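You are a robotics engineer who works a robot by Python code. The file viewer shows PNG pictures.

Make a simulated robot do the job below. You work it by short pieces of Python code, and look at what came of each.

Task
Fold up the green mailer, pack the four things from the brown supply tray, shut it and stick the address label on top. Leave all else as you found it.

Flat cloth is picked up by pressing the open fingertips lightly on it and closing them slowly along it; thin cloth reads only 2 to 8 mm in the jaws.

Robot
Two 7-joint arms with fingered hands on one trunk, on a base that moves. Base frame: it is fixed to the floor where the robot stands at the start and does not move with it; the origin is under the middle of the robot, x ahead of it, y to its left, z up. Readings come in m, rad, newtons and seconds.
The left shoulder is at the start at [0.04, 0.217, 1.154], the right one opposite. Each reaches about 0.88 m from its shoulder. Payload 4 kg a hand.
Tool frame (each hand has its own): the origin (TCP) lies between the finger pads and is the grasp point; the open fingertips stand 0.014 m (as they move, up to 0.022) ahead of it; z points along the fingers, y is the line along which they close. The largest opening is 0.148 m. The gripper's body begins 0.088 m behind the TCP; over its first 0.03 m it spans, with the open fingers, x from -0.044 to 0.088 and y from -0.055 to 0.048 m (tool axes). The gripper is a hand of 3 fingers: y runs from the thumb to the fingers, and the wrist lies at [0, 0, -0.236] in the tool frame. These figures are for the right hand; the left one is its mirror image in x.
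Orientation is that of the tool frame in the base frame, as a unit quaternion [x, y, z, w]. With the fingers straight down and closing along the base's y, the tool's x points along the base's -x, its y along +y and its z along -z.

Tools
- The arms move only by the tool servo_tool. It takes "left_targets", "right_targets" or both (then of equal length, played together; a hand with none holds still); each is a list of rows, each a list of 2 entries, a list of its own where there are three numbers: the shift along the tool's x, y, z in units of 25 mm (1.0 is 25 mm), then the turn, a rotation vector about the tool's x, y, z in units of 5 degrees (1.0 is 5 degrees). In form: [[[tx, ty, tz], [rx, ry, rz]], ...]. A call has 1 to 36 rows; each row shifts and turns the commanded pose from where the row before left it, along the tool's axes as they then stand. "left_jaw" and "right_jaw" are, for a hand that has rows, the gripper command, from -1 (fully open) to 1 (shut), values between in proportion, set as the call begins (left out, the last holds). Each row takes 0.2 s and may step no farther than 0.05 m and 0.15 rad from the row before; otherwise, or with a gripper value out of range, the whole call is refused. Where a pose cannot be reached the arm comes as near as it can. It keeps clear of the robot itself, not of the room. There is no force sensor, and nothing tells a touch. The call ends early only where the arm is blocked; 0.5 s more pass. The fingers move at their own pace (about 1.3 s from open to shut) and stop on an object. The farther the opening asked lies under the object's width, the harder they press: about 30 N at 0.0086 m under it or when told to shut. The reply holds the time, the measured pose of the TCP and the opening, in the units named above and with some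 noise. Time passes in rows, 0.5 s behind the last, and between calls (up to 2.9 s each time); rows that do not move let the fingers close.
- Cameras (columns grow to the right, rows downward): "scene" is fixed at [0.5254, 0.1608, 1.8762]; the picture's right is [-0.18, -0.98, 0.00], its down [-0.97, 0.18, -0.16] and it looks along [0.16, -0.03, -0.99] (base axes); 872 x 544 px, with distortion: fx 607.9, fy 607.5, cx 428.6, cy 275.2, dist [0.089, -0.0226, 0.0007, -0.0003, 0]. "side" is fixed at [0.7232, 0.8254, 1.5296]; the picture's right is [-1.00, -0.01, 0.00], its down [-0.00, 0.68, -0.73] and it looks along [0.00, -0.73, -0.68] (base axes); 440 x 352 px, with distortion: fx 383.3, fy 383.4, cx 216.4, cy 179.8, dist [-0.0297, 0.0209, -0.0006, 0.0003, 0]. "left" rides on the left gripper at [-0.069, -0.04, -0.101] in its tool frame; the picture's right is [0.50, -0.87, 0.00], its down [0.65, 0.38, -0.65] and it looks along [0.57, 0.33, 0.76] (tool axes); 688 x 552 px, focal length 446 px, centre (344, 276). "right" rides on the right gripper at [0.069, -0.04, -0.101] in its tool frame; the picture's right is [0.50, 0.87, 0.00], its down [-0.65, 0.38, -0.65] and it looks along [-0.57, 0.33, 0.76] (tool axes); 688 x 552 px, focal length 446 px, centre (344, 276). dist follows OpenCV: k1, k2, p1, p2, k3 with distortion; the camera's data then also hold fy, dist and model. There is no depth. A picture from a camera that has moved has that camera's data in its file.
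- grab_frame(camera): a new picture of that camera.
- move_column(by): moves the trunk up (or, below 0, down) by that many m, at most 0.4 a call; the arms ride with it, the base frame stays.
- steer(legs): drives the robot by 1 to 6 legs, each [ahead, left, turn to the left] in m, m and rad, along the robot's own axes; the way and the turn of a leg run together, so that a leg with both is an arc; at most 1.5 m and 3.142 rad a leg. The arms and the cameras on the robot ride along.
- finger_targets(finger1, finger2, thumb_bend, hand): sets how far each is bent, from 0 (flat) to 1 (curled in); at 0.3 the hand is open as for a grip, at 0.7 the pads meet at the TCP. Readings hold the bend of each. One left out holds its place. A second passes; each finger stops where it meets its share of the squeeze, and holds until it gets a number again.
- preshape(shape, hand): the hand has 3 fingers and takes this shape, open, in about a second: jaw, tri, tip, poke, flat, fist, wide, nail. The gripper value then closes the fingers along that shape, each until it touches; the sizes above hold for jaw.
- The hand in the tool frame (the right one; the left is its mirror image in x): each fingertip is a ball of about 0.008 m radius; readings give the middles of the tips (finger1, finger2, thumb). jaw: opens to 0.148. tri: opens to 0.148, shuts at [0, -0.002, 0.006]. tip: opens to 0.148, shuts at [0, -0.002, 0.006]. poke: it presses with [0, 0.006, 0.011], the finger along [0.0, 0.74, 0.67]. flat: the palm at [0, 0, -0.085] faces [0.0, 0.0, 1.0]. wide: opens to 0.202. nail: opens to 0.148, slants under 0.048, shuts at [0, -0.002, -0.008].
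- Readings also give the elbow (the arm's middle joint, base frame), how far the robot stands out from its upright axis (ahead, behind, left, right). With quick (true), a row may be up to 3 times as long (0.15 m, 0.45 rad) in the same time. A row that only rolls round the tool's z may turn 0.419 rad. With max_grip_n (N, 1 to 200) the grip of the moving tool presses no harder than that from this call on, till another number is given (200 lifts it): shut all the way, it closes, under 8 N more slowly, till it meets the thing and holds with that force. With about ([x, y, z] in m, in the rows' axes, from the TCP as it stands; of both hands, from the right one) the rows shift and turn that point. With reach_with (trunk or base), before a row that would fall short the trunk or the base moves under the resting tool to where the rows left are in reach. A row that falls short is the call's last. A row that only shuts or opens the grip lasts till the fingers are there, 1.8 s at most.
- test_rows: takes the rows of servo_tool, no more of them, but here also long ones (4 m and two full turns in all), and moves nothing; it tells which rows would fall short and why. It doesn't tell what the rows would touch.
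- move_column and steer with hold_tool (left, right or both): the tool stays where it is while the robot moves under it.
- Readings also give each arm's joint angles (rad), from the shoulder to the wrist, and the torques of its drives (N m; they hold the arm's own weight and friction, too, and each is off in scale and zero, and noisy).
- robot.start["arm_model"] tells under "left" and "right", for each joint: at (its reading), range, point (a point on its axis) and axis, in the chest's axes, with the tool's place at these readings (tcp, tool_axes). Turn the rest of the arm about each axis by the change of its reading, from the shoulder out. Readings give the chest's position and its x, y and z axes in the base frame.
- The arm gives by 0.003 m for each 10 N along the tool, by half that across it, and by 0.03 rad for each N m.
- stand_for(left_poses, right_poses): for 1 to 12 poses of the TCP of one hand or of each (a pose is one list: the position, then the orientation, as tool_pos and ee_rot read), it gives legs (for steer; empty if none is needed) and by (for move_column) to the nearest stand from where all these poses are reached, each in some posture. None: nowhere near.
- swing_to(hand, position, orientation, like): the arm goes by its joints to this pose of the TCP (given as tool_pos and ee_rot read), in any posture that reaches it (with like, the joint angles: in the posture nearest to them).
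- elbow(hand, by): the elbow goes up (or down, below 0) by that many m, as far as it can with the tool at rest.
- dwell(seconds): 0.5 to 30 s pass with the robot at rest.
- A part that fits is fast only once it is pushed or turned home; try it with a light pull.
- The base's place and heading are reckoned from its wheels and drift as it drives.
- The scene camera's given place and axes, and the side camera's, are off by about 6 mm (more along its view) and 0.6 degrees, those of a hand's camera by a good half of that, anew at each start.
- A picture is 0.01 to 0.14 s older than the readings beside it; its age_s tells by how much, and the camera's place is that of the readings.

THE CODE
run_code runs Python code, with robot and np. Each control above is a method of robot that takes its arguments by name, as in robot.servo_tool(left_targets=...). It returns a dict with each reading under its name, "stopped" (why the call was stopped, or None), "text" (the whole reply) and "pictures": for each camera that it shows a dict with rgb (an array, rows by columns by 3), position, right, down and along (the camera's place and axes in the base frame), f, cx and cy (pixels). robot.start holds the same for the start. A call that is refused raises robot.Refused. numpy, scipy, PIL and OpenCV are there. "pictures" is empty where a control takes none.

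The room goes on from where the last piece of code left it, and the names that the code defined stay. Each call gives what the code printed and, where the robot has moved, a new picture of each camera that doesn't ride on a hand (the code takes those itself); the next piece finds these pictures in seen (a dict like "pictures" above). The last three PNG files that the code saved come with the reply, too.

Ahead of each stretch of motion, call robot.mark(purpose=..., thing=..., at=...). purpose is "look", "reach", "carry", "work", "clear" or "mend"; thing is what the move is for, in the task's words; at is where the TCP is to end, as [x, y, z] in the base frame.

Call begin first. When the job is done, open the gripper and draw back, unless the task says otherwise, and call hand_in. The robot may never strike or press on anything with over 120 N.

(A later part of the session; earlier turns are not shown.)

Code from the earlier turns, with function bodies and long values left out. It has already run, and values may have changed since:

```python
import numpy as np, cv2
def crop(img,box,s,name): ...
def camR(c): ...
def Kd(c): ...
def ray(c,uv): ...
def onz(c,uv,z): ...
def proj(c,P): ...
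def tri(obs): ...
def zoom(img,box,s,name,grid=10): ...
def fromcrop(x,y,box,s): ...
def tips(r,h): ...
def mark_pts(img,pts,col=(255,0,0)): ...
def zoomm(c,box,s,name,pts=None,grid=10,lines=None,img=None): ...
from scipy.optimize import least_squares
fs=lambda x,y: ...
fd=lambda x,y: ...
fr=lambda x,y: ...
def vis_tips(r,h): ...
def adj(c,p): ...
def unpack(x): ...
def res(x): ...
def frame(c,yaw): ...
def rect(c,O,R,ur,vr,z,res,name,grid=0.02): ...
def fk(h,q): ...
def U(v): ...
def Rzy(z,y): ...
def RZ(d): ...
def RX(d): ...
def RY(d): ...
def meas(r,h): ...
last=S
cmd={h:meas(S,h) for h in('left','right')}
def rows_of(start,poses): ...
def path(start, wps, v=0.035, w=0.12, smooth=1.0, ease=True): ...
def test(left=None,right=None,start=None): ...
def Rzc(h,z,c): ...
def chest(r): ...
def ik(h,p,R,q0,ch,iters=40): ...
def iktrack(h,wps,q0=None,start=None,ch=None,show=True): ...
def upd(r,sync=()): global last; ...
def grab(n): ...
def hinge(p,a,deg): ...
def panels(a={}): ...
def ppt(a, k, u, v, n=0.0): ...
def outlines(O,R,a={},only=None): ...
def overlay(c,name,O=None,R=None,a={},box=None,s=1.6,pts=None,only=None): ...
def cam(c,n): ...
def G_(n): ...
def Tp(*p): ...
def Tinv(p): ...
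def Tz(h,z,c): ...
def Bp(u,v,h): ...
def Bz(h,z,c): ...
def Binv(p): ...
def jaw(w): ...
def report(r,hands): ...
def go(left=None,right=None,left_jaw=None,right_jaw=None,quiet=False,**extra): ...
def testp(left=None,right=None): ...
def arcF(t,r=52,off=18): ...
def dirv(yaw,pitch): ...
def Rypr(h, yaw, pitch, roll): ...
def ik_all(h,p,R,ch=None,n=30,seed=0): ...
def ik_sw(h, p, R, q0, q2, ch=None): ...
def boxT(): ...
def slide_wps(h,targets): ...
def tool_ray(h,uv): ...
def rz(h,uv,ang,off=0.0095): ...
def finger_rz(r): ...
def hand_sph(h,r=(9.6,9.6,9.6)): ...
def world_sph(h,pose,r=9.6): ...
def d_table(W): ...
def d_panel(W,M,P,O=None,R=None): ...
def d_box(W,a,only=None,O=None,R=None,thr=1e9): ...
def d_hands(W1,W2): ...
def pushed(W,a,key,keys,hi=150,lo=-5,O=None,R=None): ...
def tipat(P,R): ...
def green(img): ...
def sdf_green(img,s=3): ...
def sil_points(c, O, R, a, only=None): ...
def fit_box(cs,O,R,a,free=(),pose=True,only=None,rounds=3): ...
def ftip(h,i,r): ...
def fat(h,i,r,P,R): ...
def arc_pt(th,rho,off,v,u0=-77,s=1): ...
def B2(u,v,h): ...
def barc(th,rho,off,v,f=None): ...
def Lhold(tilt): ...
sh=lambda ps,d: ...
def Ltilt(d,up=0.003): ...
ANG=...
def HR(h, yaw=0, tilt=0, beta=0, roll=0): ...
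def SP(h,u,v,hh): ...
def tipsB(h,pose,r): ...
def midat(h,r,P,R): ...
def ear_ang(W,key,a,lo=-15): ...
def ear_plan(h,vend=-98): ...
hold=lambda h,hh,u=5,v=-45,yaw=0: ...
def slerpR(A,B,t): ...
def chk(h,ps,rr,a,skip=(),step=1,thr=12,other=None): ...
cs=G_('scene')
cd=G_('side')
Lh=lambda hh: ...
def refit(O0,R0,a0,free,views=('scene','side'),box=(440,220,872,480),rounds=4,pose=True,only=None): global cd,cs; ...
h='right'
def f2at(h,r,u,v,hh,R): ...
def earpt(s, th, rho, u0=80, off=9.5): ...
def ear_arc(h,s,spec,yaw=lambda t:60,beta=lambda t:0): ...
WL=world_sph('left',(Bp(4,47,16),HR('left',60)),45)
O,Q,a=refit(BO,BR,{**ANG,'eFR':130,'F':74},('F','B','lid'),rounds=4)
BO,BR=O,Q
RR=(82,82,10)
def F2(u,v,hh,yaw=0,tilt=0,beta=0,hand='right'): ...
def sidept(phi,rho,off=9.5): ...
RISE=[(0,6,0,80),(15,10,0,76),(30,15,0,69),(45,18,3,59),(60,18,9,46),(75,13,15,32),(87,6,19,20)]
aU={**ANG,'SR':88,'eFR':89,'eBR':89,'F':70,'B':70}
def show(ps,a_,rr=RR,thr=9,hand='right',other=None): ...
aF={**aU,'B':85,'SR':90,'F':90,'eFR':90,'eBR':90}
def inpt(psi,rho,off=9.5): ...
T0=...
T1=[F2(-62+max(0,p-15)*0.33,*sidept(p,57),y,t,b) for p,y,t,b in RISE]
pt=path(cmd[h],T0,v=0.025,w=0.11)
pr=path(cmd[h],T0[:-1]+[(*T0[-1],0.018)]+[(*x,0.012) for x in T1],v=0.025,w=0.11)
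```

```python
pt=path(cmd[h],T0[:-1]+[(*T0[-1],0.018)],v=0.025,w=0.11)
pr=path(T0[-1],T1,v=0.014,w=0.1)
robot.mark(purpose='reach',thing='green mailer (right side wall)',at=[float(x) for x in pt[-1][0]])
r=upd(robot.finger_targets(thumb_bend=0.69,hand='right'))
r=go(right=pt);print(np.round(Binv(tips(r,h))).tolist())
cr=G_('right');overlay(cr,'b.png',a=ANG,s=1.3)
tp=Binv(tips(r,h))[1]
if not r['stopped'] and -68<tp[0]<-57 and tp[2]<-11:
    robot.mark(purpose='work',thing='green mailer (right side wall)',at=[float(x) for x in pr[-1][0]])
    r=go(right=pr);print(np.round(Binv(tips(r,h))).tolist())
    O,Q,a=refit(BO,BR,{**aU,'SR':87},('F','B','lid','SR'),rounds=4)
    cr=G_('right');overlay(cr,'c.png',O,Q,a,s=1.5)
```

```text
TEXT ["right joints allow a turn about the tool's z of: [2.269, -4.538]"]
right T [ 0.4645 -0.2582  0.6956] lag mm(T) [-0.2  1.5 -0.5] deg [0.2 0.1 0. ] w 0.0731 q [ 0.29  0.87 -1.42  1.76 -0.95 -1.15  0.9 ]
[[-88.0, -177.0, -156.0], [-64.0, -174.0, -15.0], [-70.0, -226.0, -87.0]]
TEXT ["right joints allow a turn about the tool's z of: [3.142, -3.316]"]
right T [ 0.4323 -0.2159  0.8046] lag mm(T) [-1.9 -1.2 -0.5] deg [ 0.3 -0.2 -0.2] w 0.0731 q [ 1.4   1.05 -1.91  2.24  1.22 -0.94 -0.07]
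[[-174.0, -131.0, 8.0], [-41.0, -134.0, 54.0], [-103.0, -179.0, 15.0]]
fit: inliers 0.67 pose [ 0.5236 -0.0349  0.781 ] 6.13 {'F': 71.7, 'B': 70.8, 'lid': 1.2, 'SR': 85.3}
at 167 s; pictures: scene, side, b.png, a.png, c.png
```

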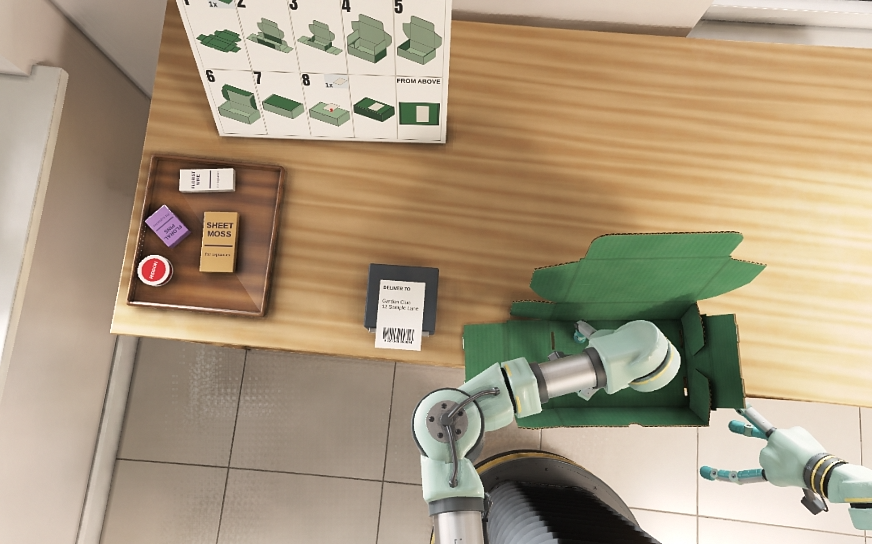

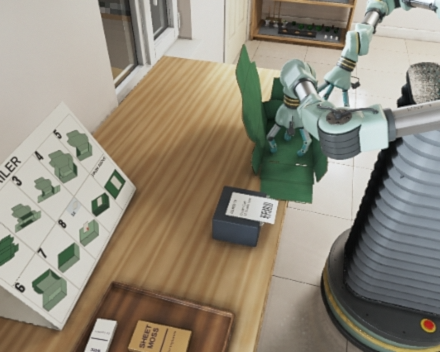

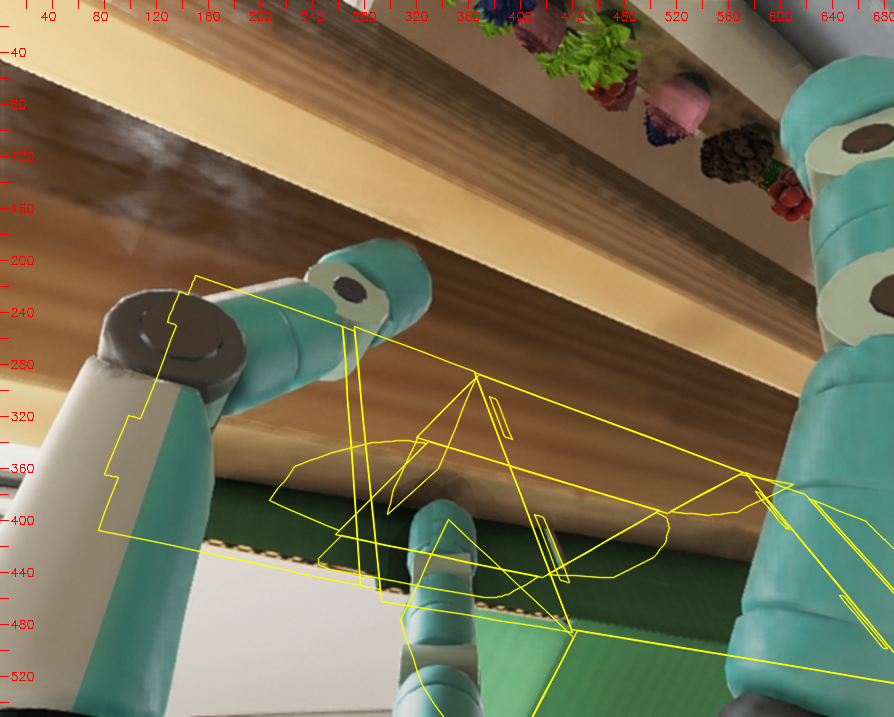

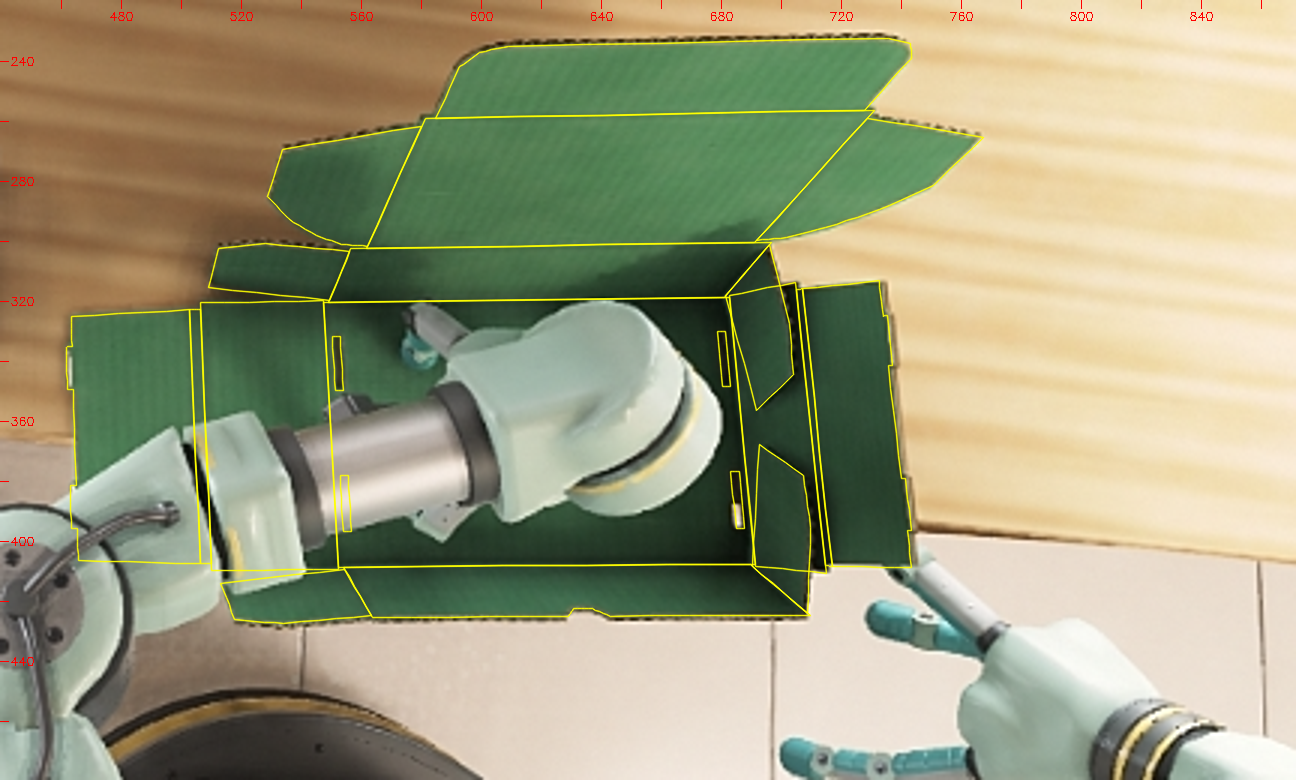

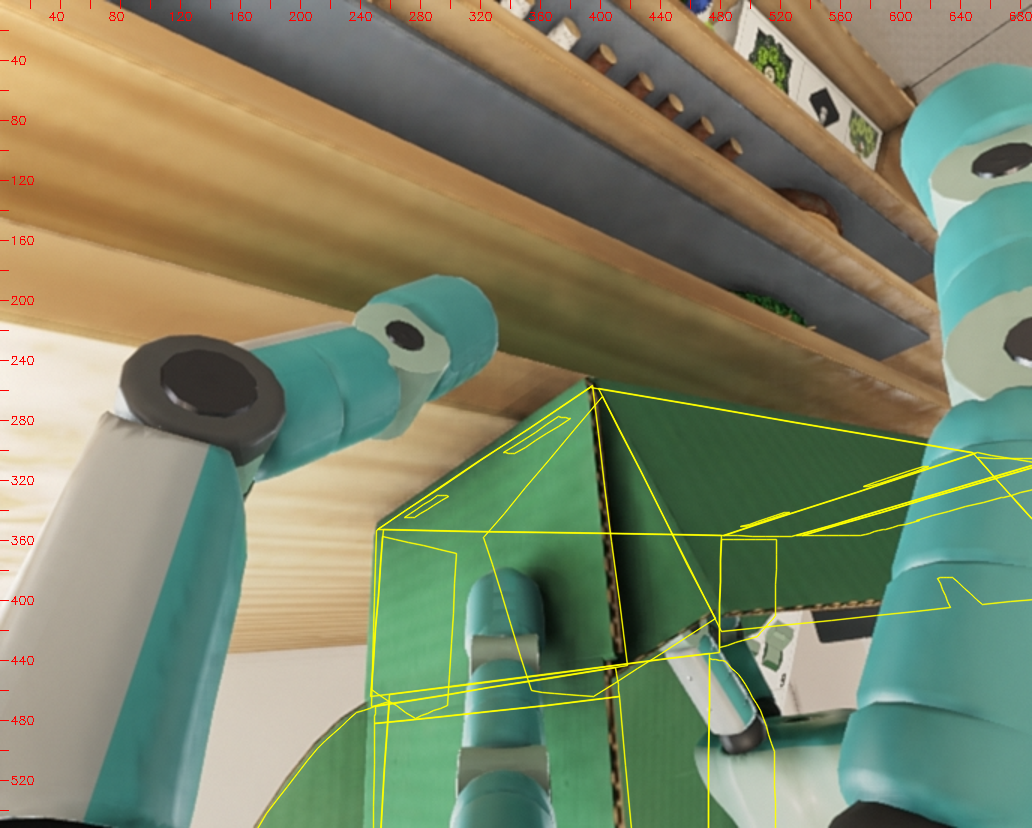

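```python
BO,BR=O,Q;ANG.update(a)
print(last['left_bend'],last['left_fingertips'],last['left_joint torques']);report(last,['left']);print(np.round(Binv(tips(last,'left')),1).tolist(),np.round(Binv(tips(last,h)),1).tolist(),last['right_joint torques'],last['right_fingertips'])
WL=world_sph('left',meas(last,'left'),45)
def solveH(hand,rr,cons,x0=(0,-120,60,0,10,15)):
    # cons: list of (what,value,weight); what like 'f2v','f1u','thh','yaw','tilt','beta' (right-side coordinates)
    def pose(x): return (SP(hand,*x[:3]),HR(hand,*x[3:]))
    def f(x):
        p,R=pose(x);T=np.array([Binv(p+R@ftip(hand,i,rr[i])) for i in range(3)])
        if hand=='left': T[:,1]*=-1
        val={n+k:T[i,j] for i,n in enumerate(('f1','f2','th')) for j,k in enumerate('uvh')};val.update(yaw=x[3],tilt=x[4],beta=x[5])
        return [(val[k]-v)*w for k,v,w in cons]
    x=least_squares(f,x0).x;return pose(x),np.round(x[3:])
NU=[F2(10,-130,52,3,22,11),F2(62,-129,48,1,25,3),F2(104,-131,38,0,26,0),F2(112,-122,35,3,26,-2),F2(108,-111,33,7.5,26,-3),F2(87,-111,33,7.5,26,-3)]
for ps,B in zip(NU,(71,71,71,71,71,88)): show(ps,{**aU,'B':B,'F':72})
p4=path(cmd[h],NU,v=0.016,w=0.08);print(len(p4),testp(right=p4))
for ps in p4: 
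    W=world_sph(h,ps,RR);print(tipsB(h,ps,RR).astype(int).tolist(),pushed(W,{**aU},'SR',['SR','rR','iR'],hi=110),d_box(W,{**aU,'B':71,'F':72},['wR','F','eFR'],thr=4))
```

```text
[0.5, 0.5, 0.5] [[-0.0388, 0.0237, 0.0063], [0.0394, 0.022, 0.0067], [0.0007, -0.044, 0.0063]] [10.23, 0.63, 0.84, 0.75, 0.06, -0.13, -0.14]
left T [0.5236 0.0092 0.7977] lag mm(T) [ 1.8 -2.4  9.2] deg [-0.4  0.2  0.1] w 0.0736 q [ 1.24  0.28 -1.45  1.52 -2.5   1.91  1.23]
[[-34.9, 66.1, 10.4], [4.7, -1.4, 10.3], [43.5, 64.6, 10.1]] [[-178.4, -127.5, 8.3], [-44.8, -133.6, 54.1], [-107.7, -177.2, 14.8]] [11.65, 0.0, 6.99, 2.98, -0.04, 0.72, -0.03] [[0.071, 0.0406, 0.0061], [-0.0704, 0.0393, 0.0063], [0.0004, -0.0096, 0.0062]]
[[-130, -127, 27], [10, -130, 52], [-57, -176, 20]] {'eBR': (3.4, 'f2d'), 'SR': (-2.8, 'f2d'), 'rR': (6.0, 'f2d')} 14.1 91
[[-80, -128, 41], [62, -129, 48], [-8, -175, 23]] {'F': (4.3, 'f1d'), 'eFR': (0.2, 'f1d'), 'eBR': (0.5, 'f2d'), 'SR': (-3.7, 'f2d'), 'rR': (7.8, 'f2d')} 15.2 105
[[-38, -131, 38], [104, -131, 38], [33, -177, 16]] {'B': (8.9, 'f2d'), 'eFR': (2.2, 'f1d'), 'eBR': (8.8, 'f2d'), 'SR': (-1.3, 'f1d')} 7.8 102
[[-30, -132, 39], [112, -122, 35], [44, -173, 15]] {'eFR': (2.7, 'f1d'), 'wR': (6.3, 'f2m'), 'SR': (-0.7, 'f1d')} 7.0 99
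[[-32, -133, 40], [108, -111, 33], [44, -167, 14]] {'B': (1.8, 'f2d'), 'eFR': (4.0, 'f1d'), 'eBR': (2.1, 'f2m'), 'wR': (0.6, 'f2m'), 'SR': (0.5, 'f1d')} 6.1 101
[[-53, -133, 40], [87, -111, 33], [23, -167, 14]] {'B': (-3.1, 'f2d'), 'eFR': (4.3, 'f1d'), 'eBR': (-2.2, 'f2d'), 'wR': (2.9, 'f2p'), 'SR': (-2.6, 'f2m'), 'rR': (5.3, 'f2m'), 'iR': (8.3, 'f2m')} 6.1 107
14 every row is in reach
[[-170, -127, 12], [-35, -131, 55], [-98, -177, 16]] (91.0, 'SR', 'f2d') {'eFR': (1.7, 'f2d')}
[[-156, -127, 17], [-19, -130, 54], [-84, -176, 18]] (91.0, 'SR', 'f2d') {'eFR': (1.4, 'f2d')}
[[-141, -127, 23], [-3, -130, 53], [-69, -176, 19]] (91.0, 'SR', 'f2d') {}
[[-127, -127, 28], [13, -130, 52], [-54, -176, 20]] (92.0, 'SR', 'f2d') {}
[[-112, -128, 32], [29, -130, 51], [-40, -175, 21]] (92.0, 'SR', 'f2d') {}
[[-97, -128, 36], [44, -129, 49], [-25, -175, 22]] (92.0, 'SR', 'f2d') {'F': (3.2, 'f1d'), 'eFR': (2.9, 'f1d')}
[[-82, -128, 40], [60, -129, 48], [-10, -175, 23]] (93.0, 'SR', 'f2d') {'F': (3.0, 'f1d'), 'eFR': (0.2, 'f1d')}
[[-67, -129, 40], [75, -130, 45], [5, -175, 21]] (93.0, 'SR', 'f1d') {'eFR': (0.8, 'f1d')}
[[-52, -130, 39], [90, -130, 41], [19, -176, 18]] (92.0, 'SR', 'f1d') {'eFR': (1.5, 'f1d')}
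[[-38, -131, 38], [104, -129, 38], [33, -176, 16]] (90.0, 'SR', 'f1d') {'eFR': (2.2, 'f1d')}
[[-31, -132, 39], [110, -121, 35], [42, -172, 15]] (89.0, 'SR', 'f1d') {'eFR': (2.8, 'f1d')}
[[-33, -133, 40], [107, -113, 33], [42, -168, 14]] (88.0, 'SR', 'f1d') {'eFR': (3.8, 'f1d'), 'wR': (2.1, 'f2m')}
[[-46, -133, 40], [94, -111, 33], [30, -167, 14]] (88.0, 'SR', 'f1d') {}
[[-53, -133, 40], [87, -111, 33], [23, -167, 14]] (110.0, 'SR', 'f2d') {}
at 167 s; pictures: scene, side
```

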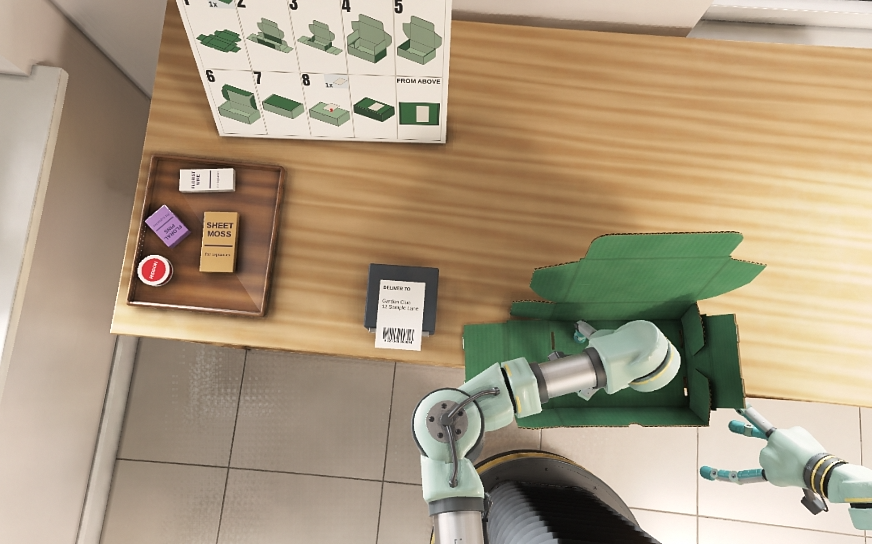

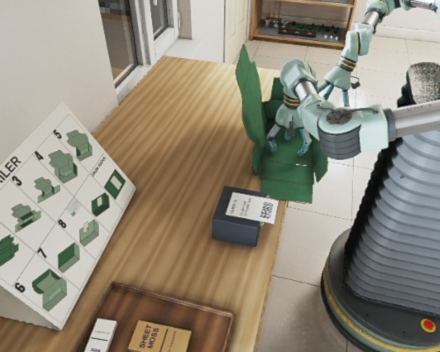

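```python
NU=[F2(5,-131,53,5,22,11),F2(58,-130,50,4.5,25,3),F2(84,-131,45,1,26,0),F2(105,-131,39,0,26,-1),F2(113,-122,35,3.5,26,-3),F2(108,-111,33,7.5,26,-4),(*F2(89,-111,33,7.5,26,-4),0.008)]
p4=path(cmd[h],NU,v=0.014,w=0.08)
pl=path(cmd['left'],[(cmd['left'][0]-[0,0,0.0025],cmd['left'][1])])
robot.mark(purpose='work',thing='green mailer (back wall upright)',at=[float(x) for x in p4[-1][0]])
r=go(pl,p4);print(np.round(Binv(tips(r,h))).tolist())
O,Q,a=refit(BO,BR,{**aU,'SR':86,'B':85,'F':72},('F','B','lid','SR','wR'),rounds=4)
cr=G_('right');overlay(cr,'c.png',O,Q,a,s=1.5);cl=G_('left');overlay(cl,'b.png',O,Q,a,s=1.5)
```

```text
TEXT ["left joints allow a turn about the tool's z of: [4.538, -1.92]", "right joints allow a turn about the tool's z of: [4.189, -2.269]"]
left T [0.5234 0.0089 0.7969] lag mm(T) [ 1.6 -2.7 10.9] deg [-0.5  0.  -0.5] w 0.0741 q [ 1.23  0.27 -1.46  1.52 -2.51  1.9   1.22]
right T [ 0.565  -0.1918  0.808 ] lag mm(T) [-0.3  1.   2.1] deg [ 0.4 -0.1  0.1] w 0.0693 q [ 1.44  0.6  -1.81  1.22  2.45 -1.37 -0.98]
[[-50.0, -136.0, 42.0], [90.0, -109.0, 37.0], [24.0, -166.0, 17.0]]
fit: inliers 0.65 pose [ 0.5244 -0.0348  0.781 ] 6.2 {'F': 71.0, 'B': 82.9, 'lid': 0.3, 'SR': 79.2, 'wR': -0.1}
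at 170 s; pictures: scene, side, a.png, c.png, b.png
```

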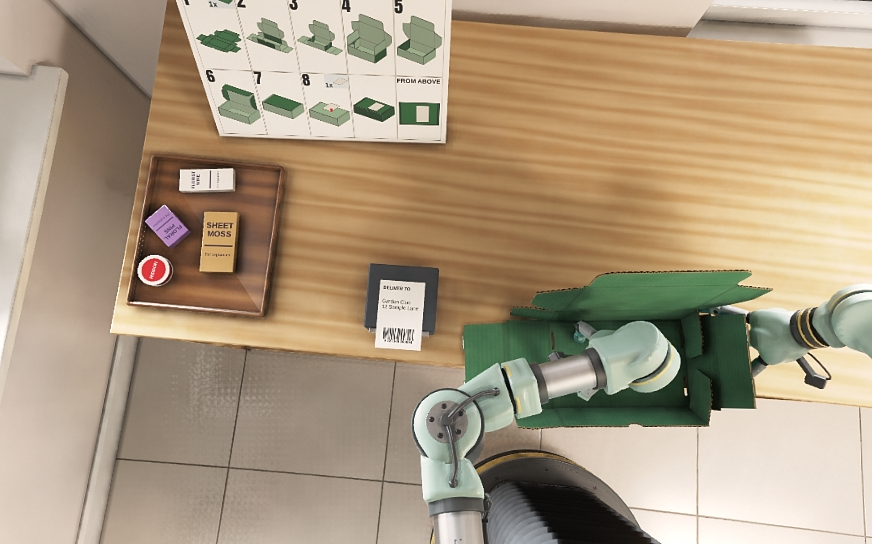

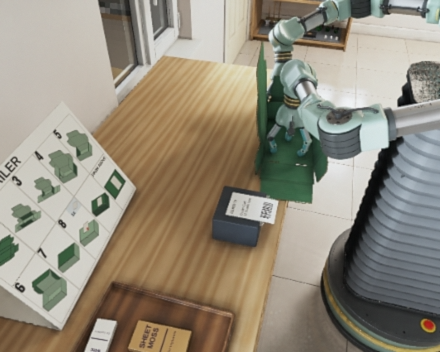

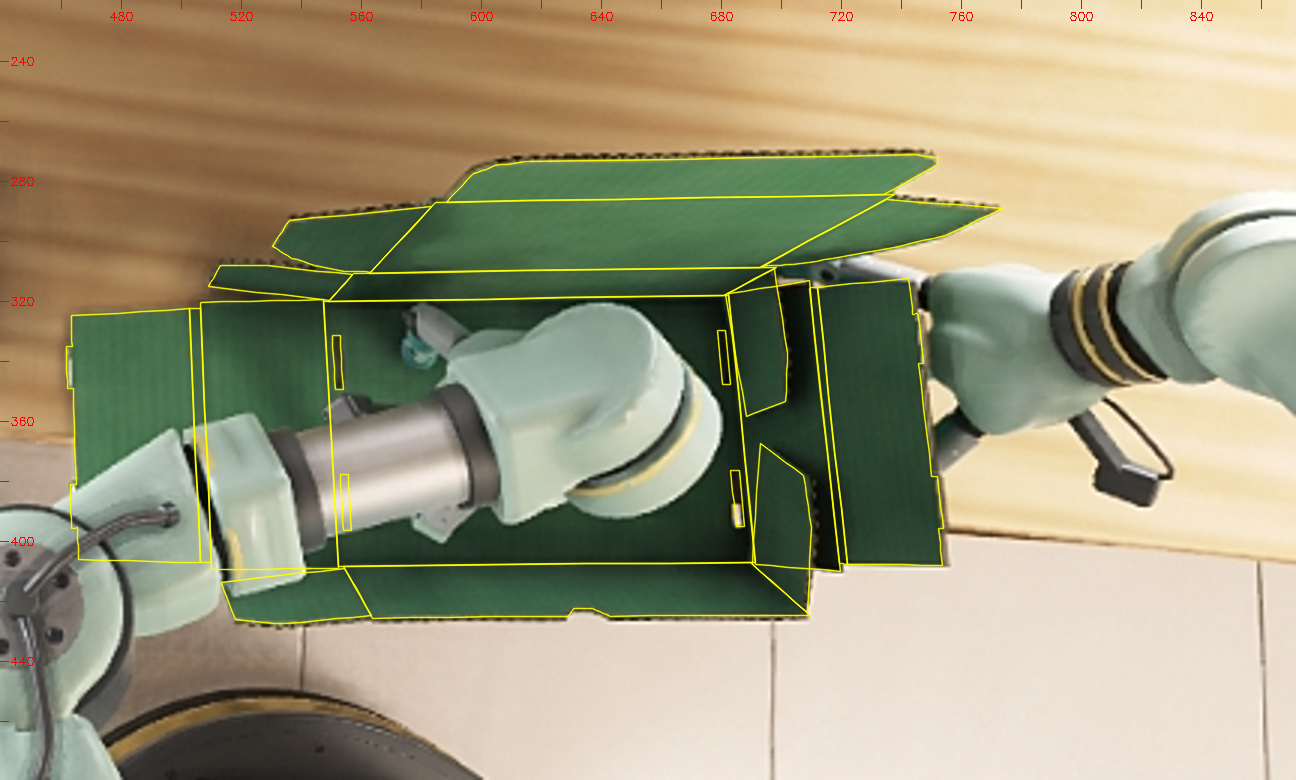

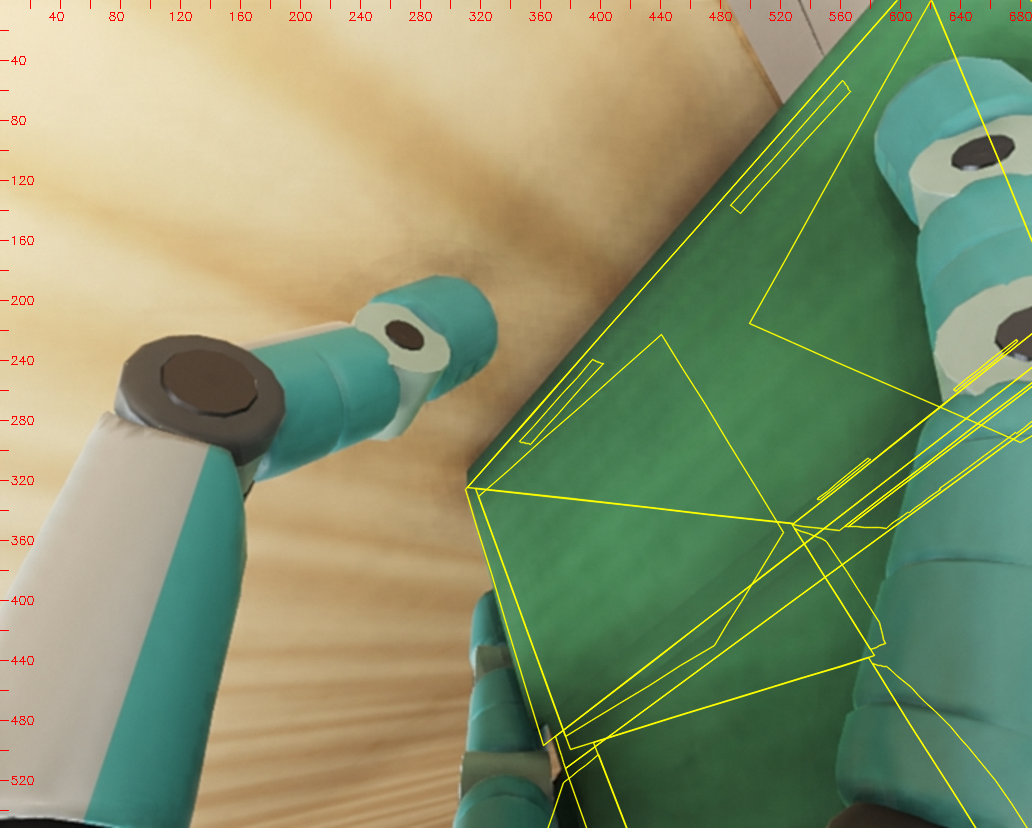

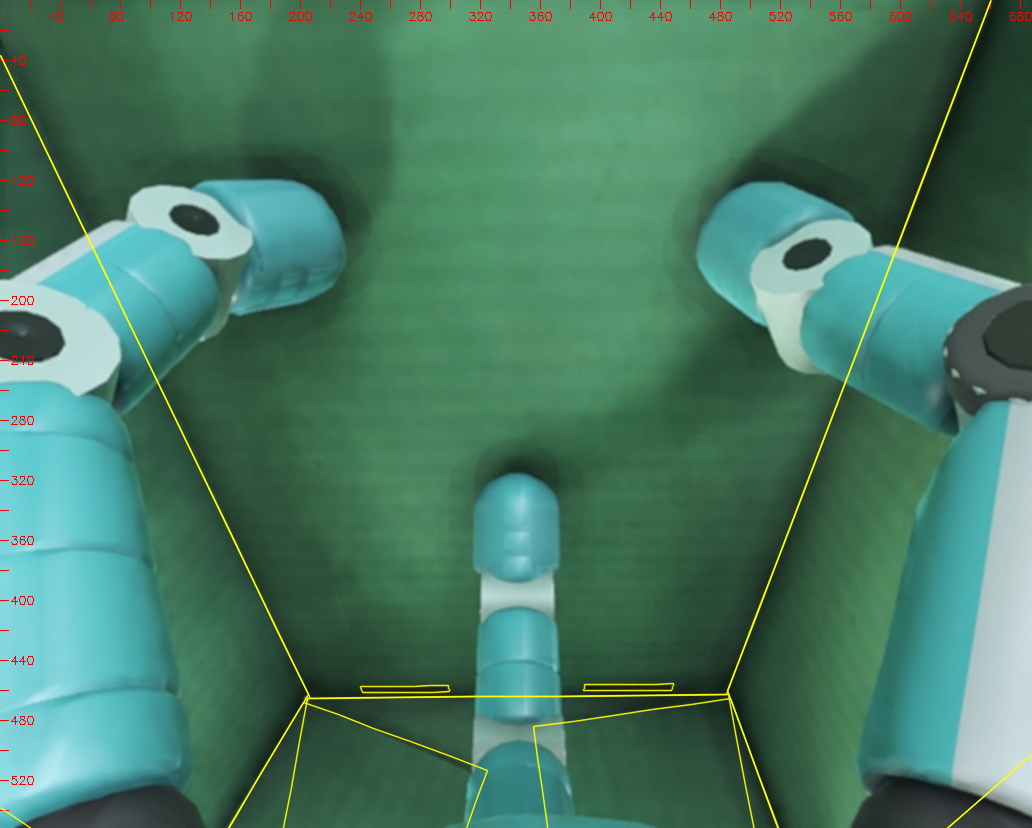

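```python
BO,BR=O,Q;ANG.update(a)
def S6(hand='right',rr=RR,**c):
    cons=[(k,v[0],v[1]) if isinstance(v,tuple) else (k,v,1.) for k,v in c.items()]
    return solveH(hand,rr,cons)
GS=[S6(f2u=89,f2v=-113,f2h=33,f1v=-128,f1h=41,tilt=26),
    S6(f2u=90,f2v=-136,f2h=37,f1v=-128,f1h=43,tilt=25),
    S6(f2u=62,f2v=-129.5,f2h=48,f1v=-130,f1h=44,tilt=24),
    S6(f2u=22,f2v=-128,f2h=64,f1v=-128,f1h=42,tilt=20),
    S6(f1u=-116,f2v=-127,f2h=88,f1v=-104,f1h=42,tilt=16),
    S6(f1u=-90,f2v=-125,f2h=101,f1v=-101,f1h=44,tilt=15),
    S6(f1u=-90,f2v=-110,f2h=106,f1v=-90,f1h=45,tilt=15),
    S6(f1u=-90,f2v=-95,f2h=100,thv=-129.5,f1h=43,tilt=15),
    S6(f1u=-90,f2v=-86,f2h=86,thv=-128,f1h=40,tilt=14),
    S6(f1u=-89.5,f2v=-84.5,f2h=66,thv=-128,f1h=32,tilt=9),
    S6(f1u=-89,f2v=-84.5,f2h=46,thv=-128,f1h=22,tilt=4),
    S6(f1u=-88.5,f2v=-84.5,f2h=30,thv=-128,f1h=14,tilt=1)]
def psi_of(W,a_):
    for t in np.arange(180,-1,-2.):
        if d_box(W,{**a_,'rR':t/2,'iR':t/2},['iR'])['iR'][0]>-1.5: last_ok=t
        else: return t+2
st=[dict(SR=88,F=71)]*5+[dict(SR=88,F=87)]+[dict(SR=90,F=87)]*6
for (ps,x),s_ in zip(GS,st):
    a_={**ANG,'eFR':90,'eBR':90,**s_};W=world_sph(h,ps,RR);ps_=psi_of(W,a_) or 0
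    print(x,ps_,end=' ');show(ps,{**a_,'rR':ps_/2,'iR':ps_/2},thr=6)
iktrack(h,[g[0] for g in GS[::3]])
```

```text
[ 4. 26. -4.] 0 [[-52, -128, 41], [89, -113, 33], [22, -166, 15]] {'B': (-4.6, 'f2d'), 'eFR': (0.1, 'f1d'), 'eBR': (-3.8, 'f2d'), 'wR': (5.1, 'f2m'), 'SR': (-4.3, 'f1d')} 6.8 104
[-4. 25. -3.] 0 [[-52, -128, 43], [90, -136, 37], [16, -178, 18]] {'eFR': (-0.0, 'f1d'), 'SR': (-4.6, 'f1d')} 10.6 103
[ 1. 24.  2.] 0 [[-80, -130, 44], [62, -129, 48], [-8, -176, 25]] {'eFR': (2.0, 'f1d'), 'eBR': (1.5, 'f2d'), 'SR': (-3.2, 'f2d')} 17.4 106
[ 3. 20.  9.] 0 [[-118, -128, 42], [22, -128, 64], [-45, -176, 36]] {'eBR': (0.1, 'f2d'), 'SR': (-5.2, 'f2d'), 'rR': (-2.1, 'f2d'), 'iR': (0.9, 'f2d')} 27.8 90
[-4. 16. 20.] 30.0 [[-116, -104, 42], [16, -127, 88], [-53, -164, 51]] {'rR': (0.5, 'f2d'), 'iR': (-1.2, 'f2d')} 43.4 92
[-4. 15. 25.] 20.0 [[-90, -101, 44], [38, -125, 101], [-29, -162, 59]] {'F': (-0.1, 'f1d'), 'iR': (-0.7, 'f2d')} 51.6 99
[-2. 15. 26.] 36.0 [[-90, -90, 45], [37, -110, 106], [-28, -149, 62]] {'F': (-0.2, 'f1d'), 'iR': (-1.1, 'f2d')} 54.6 87
[-6. 15. 25.] 64.0 [[-90, -66, 43], [37, -95, 100], [-32, -130, 58]] {'F': (-0.1, 'f1d'), 'eFR': (3.1, 'thd'), 'SR': (0.1, 'thd'), 'iR': (-0.4, 'f2d')} 50.6 72
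[-1. 14. 19.] 92.0 [[-90, -71, 40], [44, -86, 86], [-25, -128, 51]] {'F': (0.2, 'f1d'), 'eFR': (1.6, 'thd'), 'SR': (-1.4, 'thd'), 'iR': (-1.1, 'f2d')} 43.0 62
[-3.  9. 14.] 128.0 [[-90, -71, 32], [48, -85, 66], [-24, -128, 41]] {'F': (-2.0, 'f1m'), 'eFR': (1.6, 'thd'), 'SR': (-1.4, 'thd'), 'iR': (-0.6, 'f2d')} 33.4 60
[-5.  4. 10.] 150.0 [[-89, -70, 22], [50, -84, 46], [-24, -128, 30]] {'F': (-6.2, 'f1m'), 'eFR': (1.7, 'thd'), 'SR': (-1.3, 'thd'), 'iR': (-0.6, 'f2d')} 22.9 59
[-6.  1.  6.] 158.0 [[-88, -70, 14], [52, -85, 30], [-23, -128, 21]] {'F': (-10.0, 'f1m'), 'eFR': (1.7, 'thd'), 'SR': (-1.3, 'thd'), 'iR': (-1.3, 'f2d')} 13.6 59
right [ 1.43  0.6  -1.82  1.24  2.43 -1.33 -0.94] err 0.000 elbow [ 0.25 -0.51  1.11] wrist [ 0.5  -0.44  1.02]
right [ 1.57  0.86 -1.96  1.88  1.82 -0.97 -0.48] err 0.000 elbow [ 0.17 -0.56  1.15] wrist [ 0.38 -0.41  1.04]
right [ 1.57  0.83 -1.96  2.15  1.18 -1.08  0.28] err 0.000 elbow [ 0.18 -0.56  1.15] wrist [ 0.33 -0.34  1.05]
right [ 1.64  0.63 -2.03  1.95  1.53 -1.12  0.15] err 0.000 elbow [ 0.24 -0.52  1.17] wrist [ 0.39 -0.31  1.06]
at 170 s; pictures: none, as the robot has not moved
```

```python
GS[9]=S6(f1u=-92.5,f2v=-84.5,f2h=66,thv=-128,f1h=32,tilt=9)
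GS[10]=S6(f1u=-96,f2v=-84.5,f2h=46,thv=-128,f1h=22,tilt=4)
GS[11]=S6(f1u=-100,f2v=-84.5,f2h=30,thv=-128,f1h=14,tilt=1)
GS[0]=S6(f2u=89,f2v=-113,f2h=33,f1v=-129,f1h=41,tilt=26);GS[1]=S6(f2u=91,f2v=-136,f2h=37,f1v=-129,f1h=43,tilt=25)
p5=path(cmd[h],[g[0] for g in GS[:6]],v=0.012,w=0.07);print(len(p5),testp(right=p5))
robot.mark(purpose='work',thing='green mailer (right inner wall)',at=[float(x) for x in p5[-1][0]])
r=go(right=p5);print(np.round(Binv(tips(r,h))).tolist())
O,Q,a=refit(BO,BR,{**ANG,'SR':86,'F':87,'rR':8,'iR':8},('F','B','lid','SR','iR'),rounds=4)
cr=G_('right');overlay(cr,'c.png',O,Q,a,s=1.5);overlay(cd,'b.png',O,Q,a,box=(220,20,370,210),s=5)
```

```text
16 every row is in reach
TEXT ["right joints allow a turn about the tool's z of: [2.793, -3.665]"]
right T [ 0.5052 -0.1929  0.846 ] lag mm(T) [-4.6 -1.9 -2.2] deg [-0.1  0.7  1.8] w 0.0749 q [ 1.61  0.86 -2.    2.14  1.24 -1.04  0.22]
[[-104.0, -112.0, 40.0], [30.0, -128.0, 94.0], [-34.0, -163.0, 57.0]]
fit: inliers 0.67 pose [ 0.5138 -0.0348  0.781 ] -0.33 {'F': 73.7, 'B': 82.3, 'lid': 0.5, 'SR': 81.2, 'iR': 16.6}
at 174 s; pictures: scene, side, a.png, c.png, b.png
```

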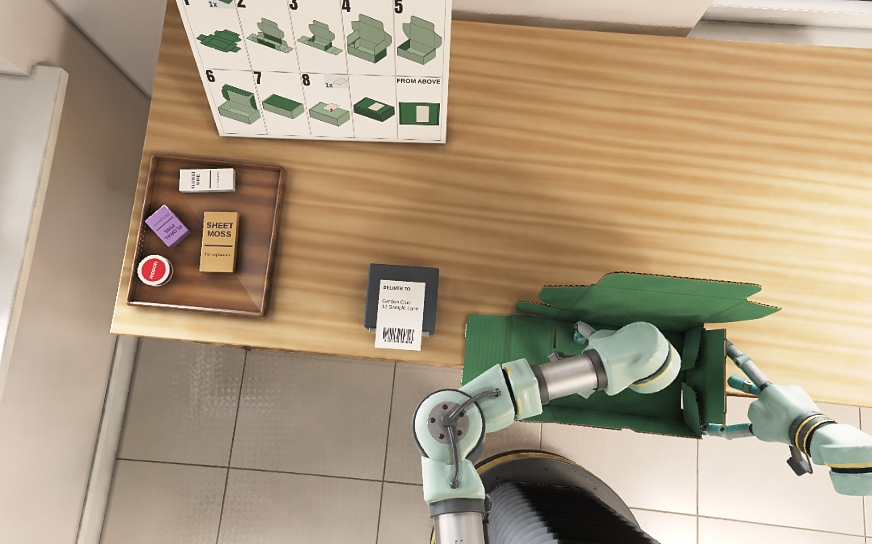

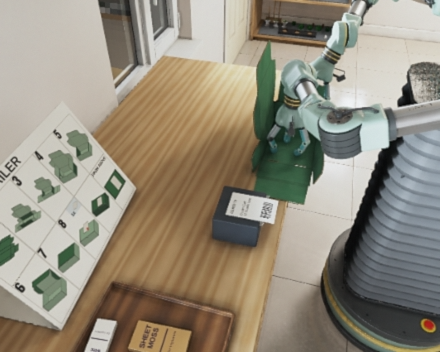

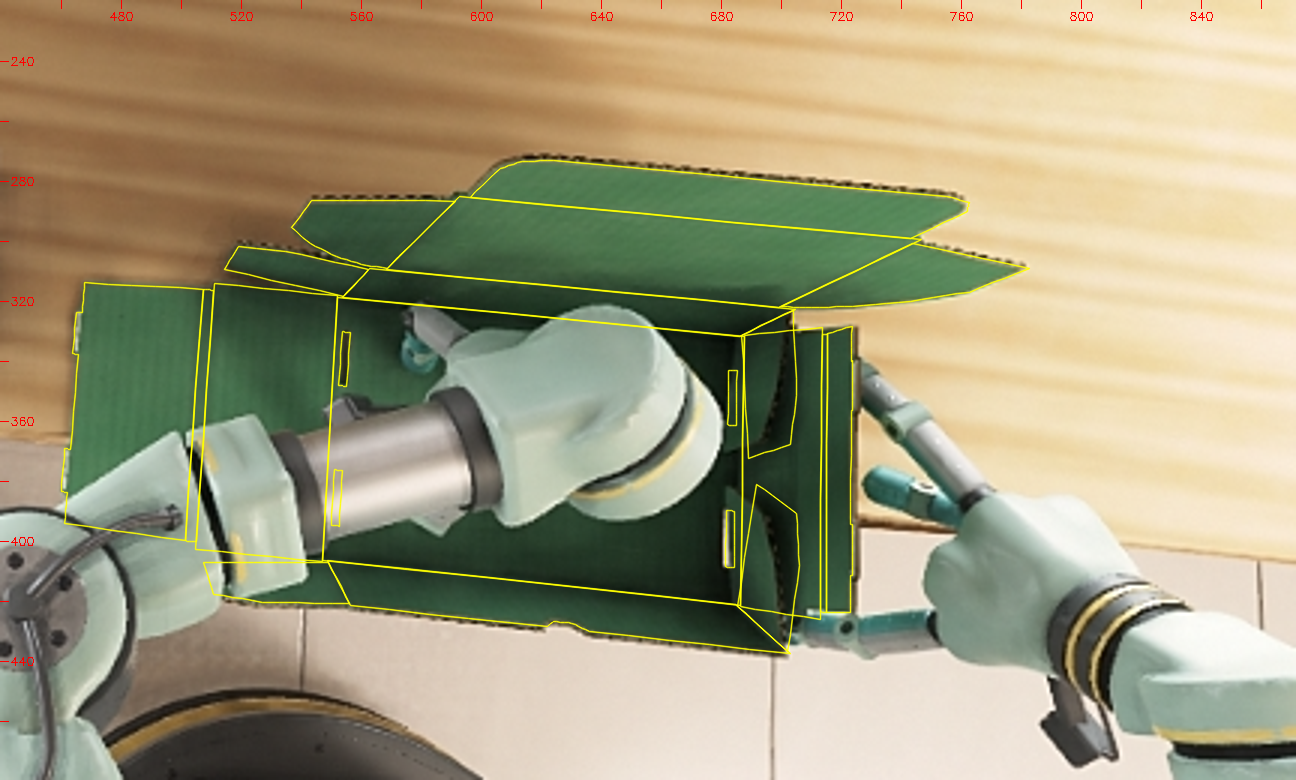

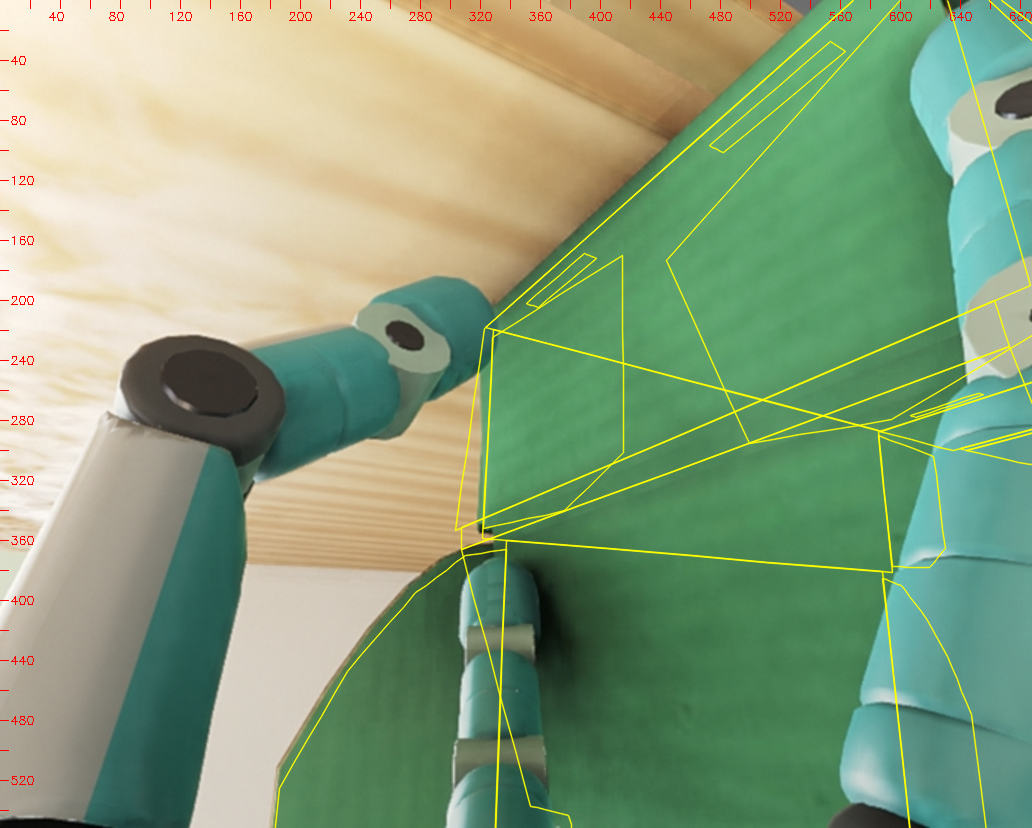

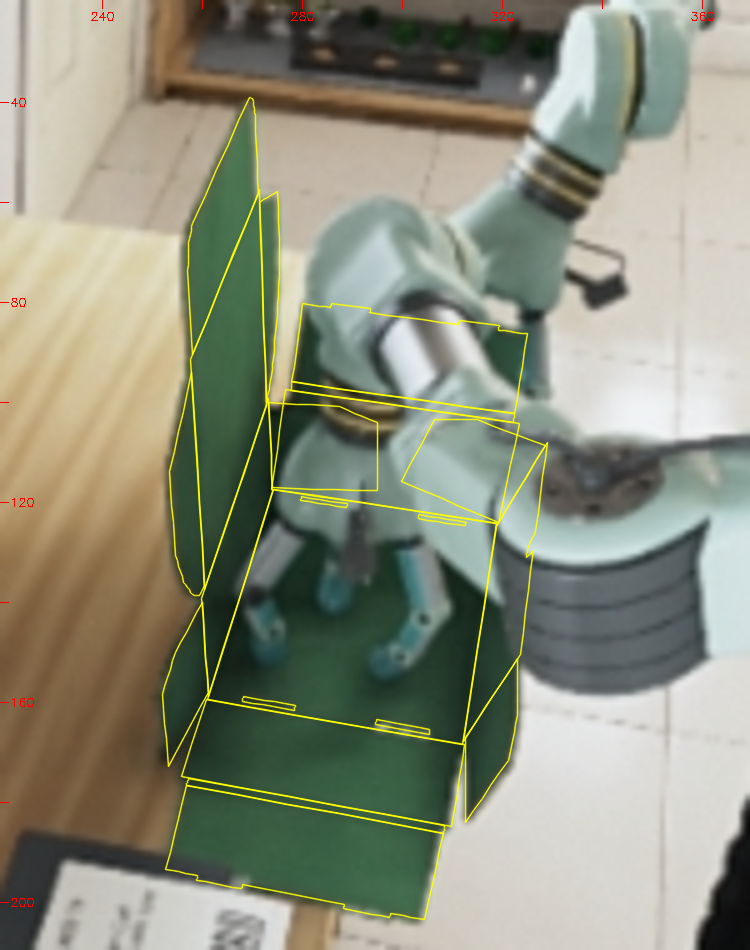

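```python
cl=G_('left')
def gam(img,g=0.55): return (255*(img/255.)**g).astype(np.uint8)
zoom(gam(cs['rgb']),(650,295,780,450),7,'a.png')
zoom(gam(cl['rgb']),(120,380,580,552),2.8,'b.png')
overlay({**cl,'rgb':gam(cl['rgb'])},'c.png',O,Q,a,box=(120,380,580,552),s=2.8)
Oc,Qc=BO,BR;BO,BR=O,Q
print(np.round(Binv(tips(r,h))).tolist(),r['right_fingertips'],r['right_bend'],r['right_joint torques']);print(np.round(Binv(tips(r,'left'))).tolist(),r['left_joint torques']);report(r,['left'])
```

```text
[[-80.0, -123.0, 40.0], [55.0, -124.0, 94.0], [-5.0, -166.0, 57.0]] [[0.0777, 0.0329, 0.0039], [-0.0674, 0.0364, 0.0077], [0.0004, -0.0096, 0.0062]] [0.28, 0.32, 0.69] [16.34, -3.14, 10.41, 0.76, -1.07, 1.66, 0.92]
[[-22.0, 62.0, 11.0], [15.0, 10.0, 11.0], [43.0, 70.0, 11.0]] [9.74, -0.76, 1.78, 1.63, 0.59, -0.52, 0.06]
left T [0.5236 0.0112 0.7958] lag mm(T) [ 1.8 -0.5  9.8] deg [ 0.4 -0.5  0.1] w 0.0649 q [ 1.24  0.27 -1.46  1.52 -2.52  1.91  1.23]
at 174 s; pictures: a.png, b.png, c.png
```

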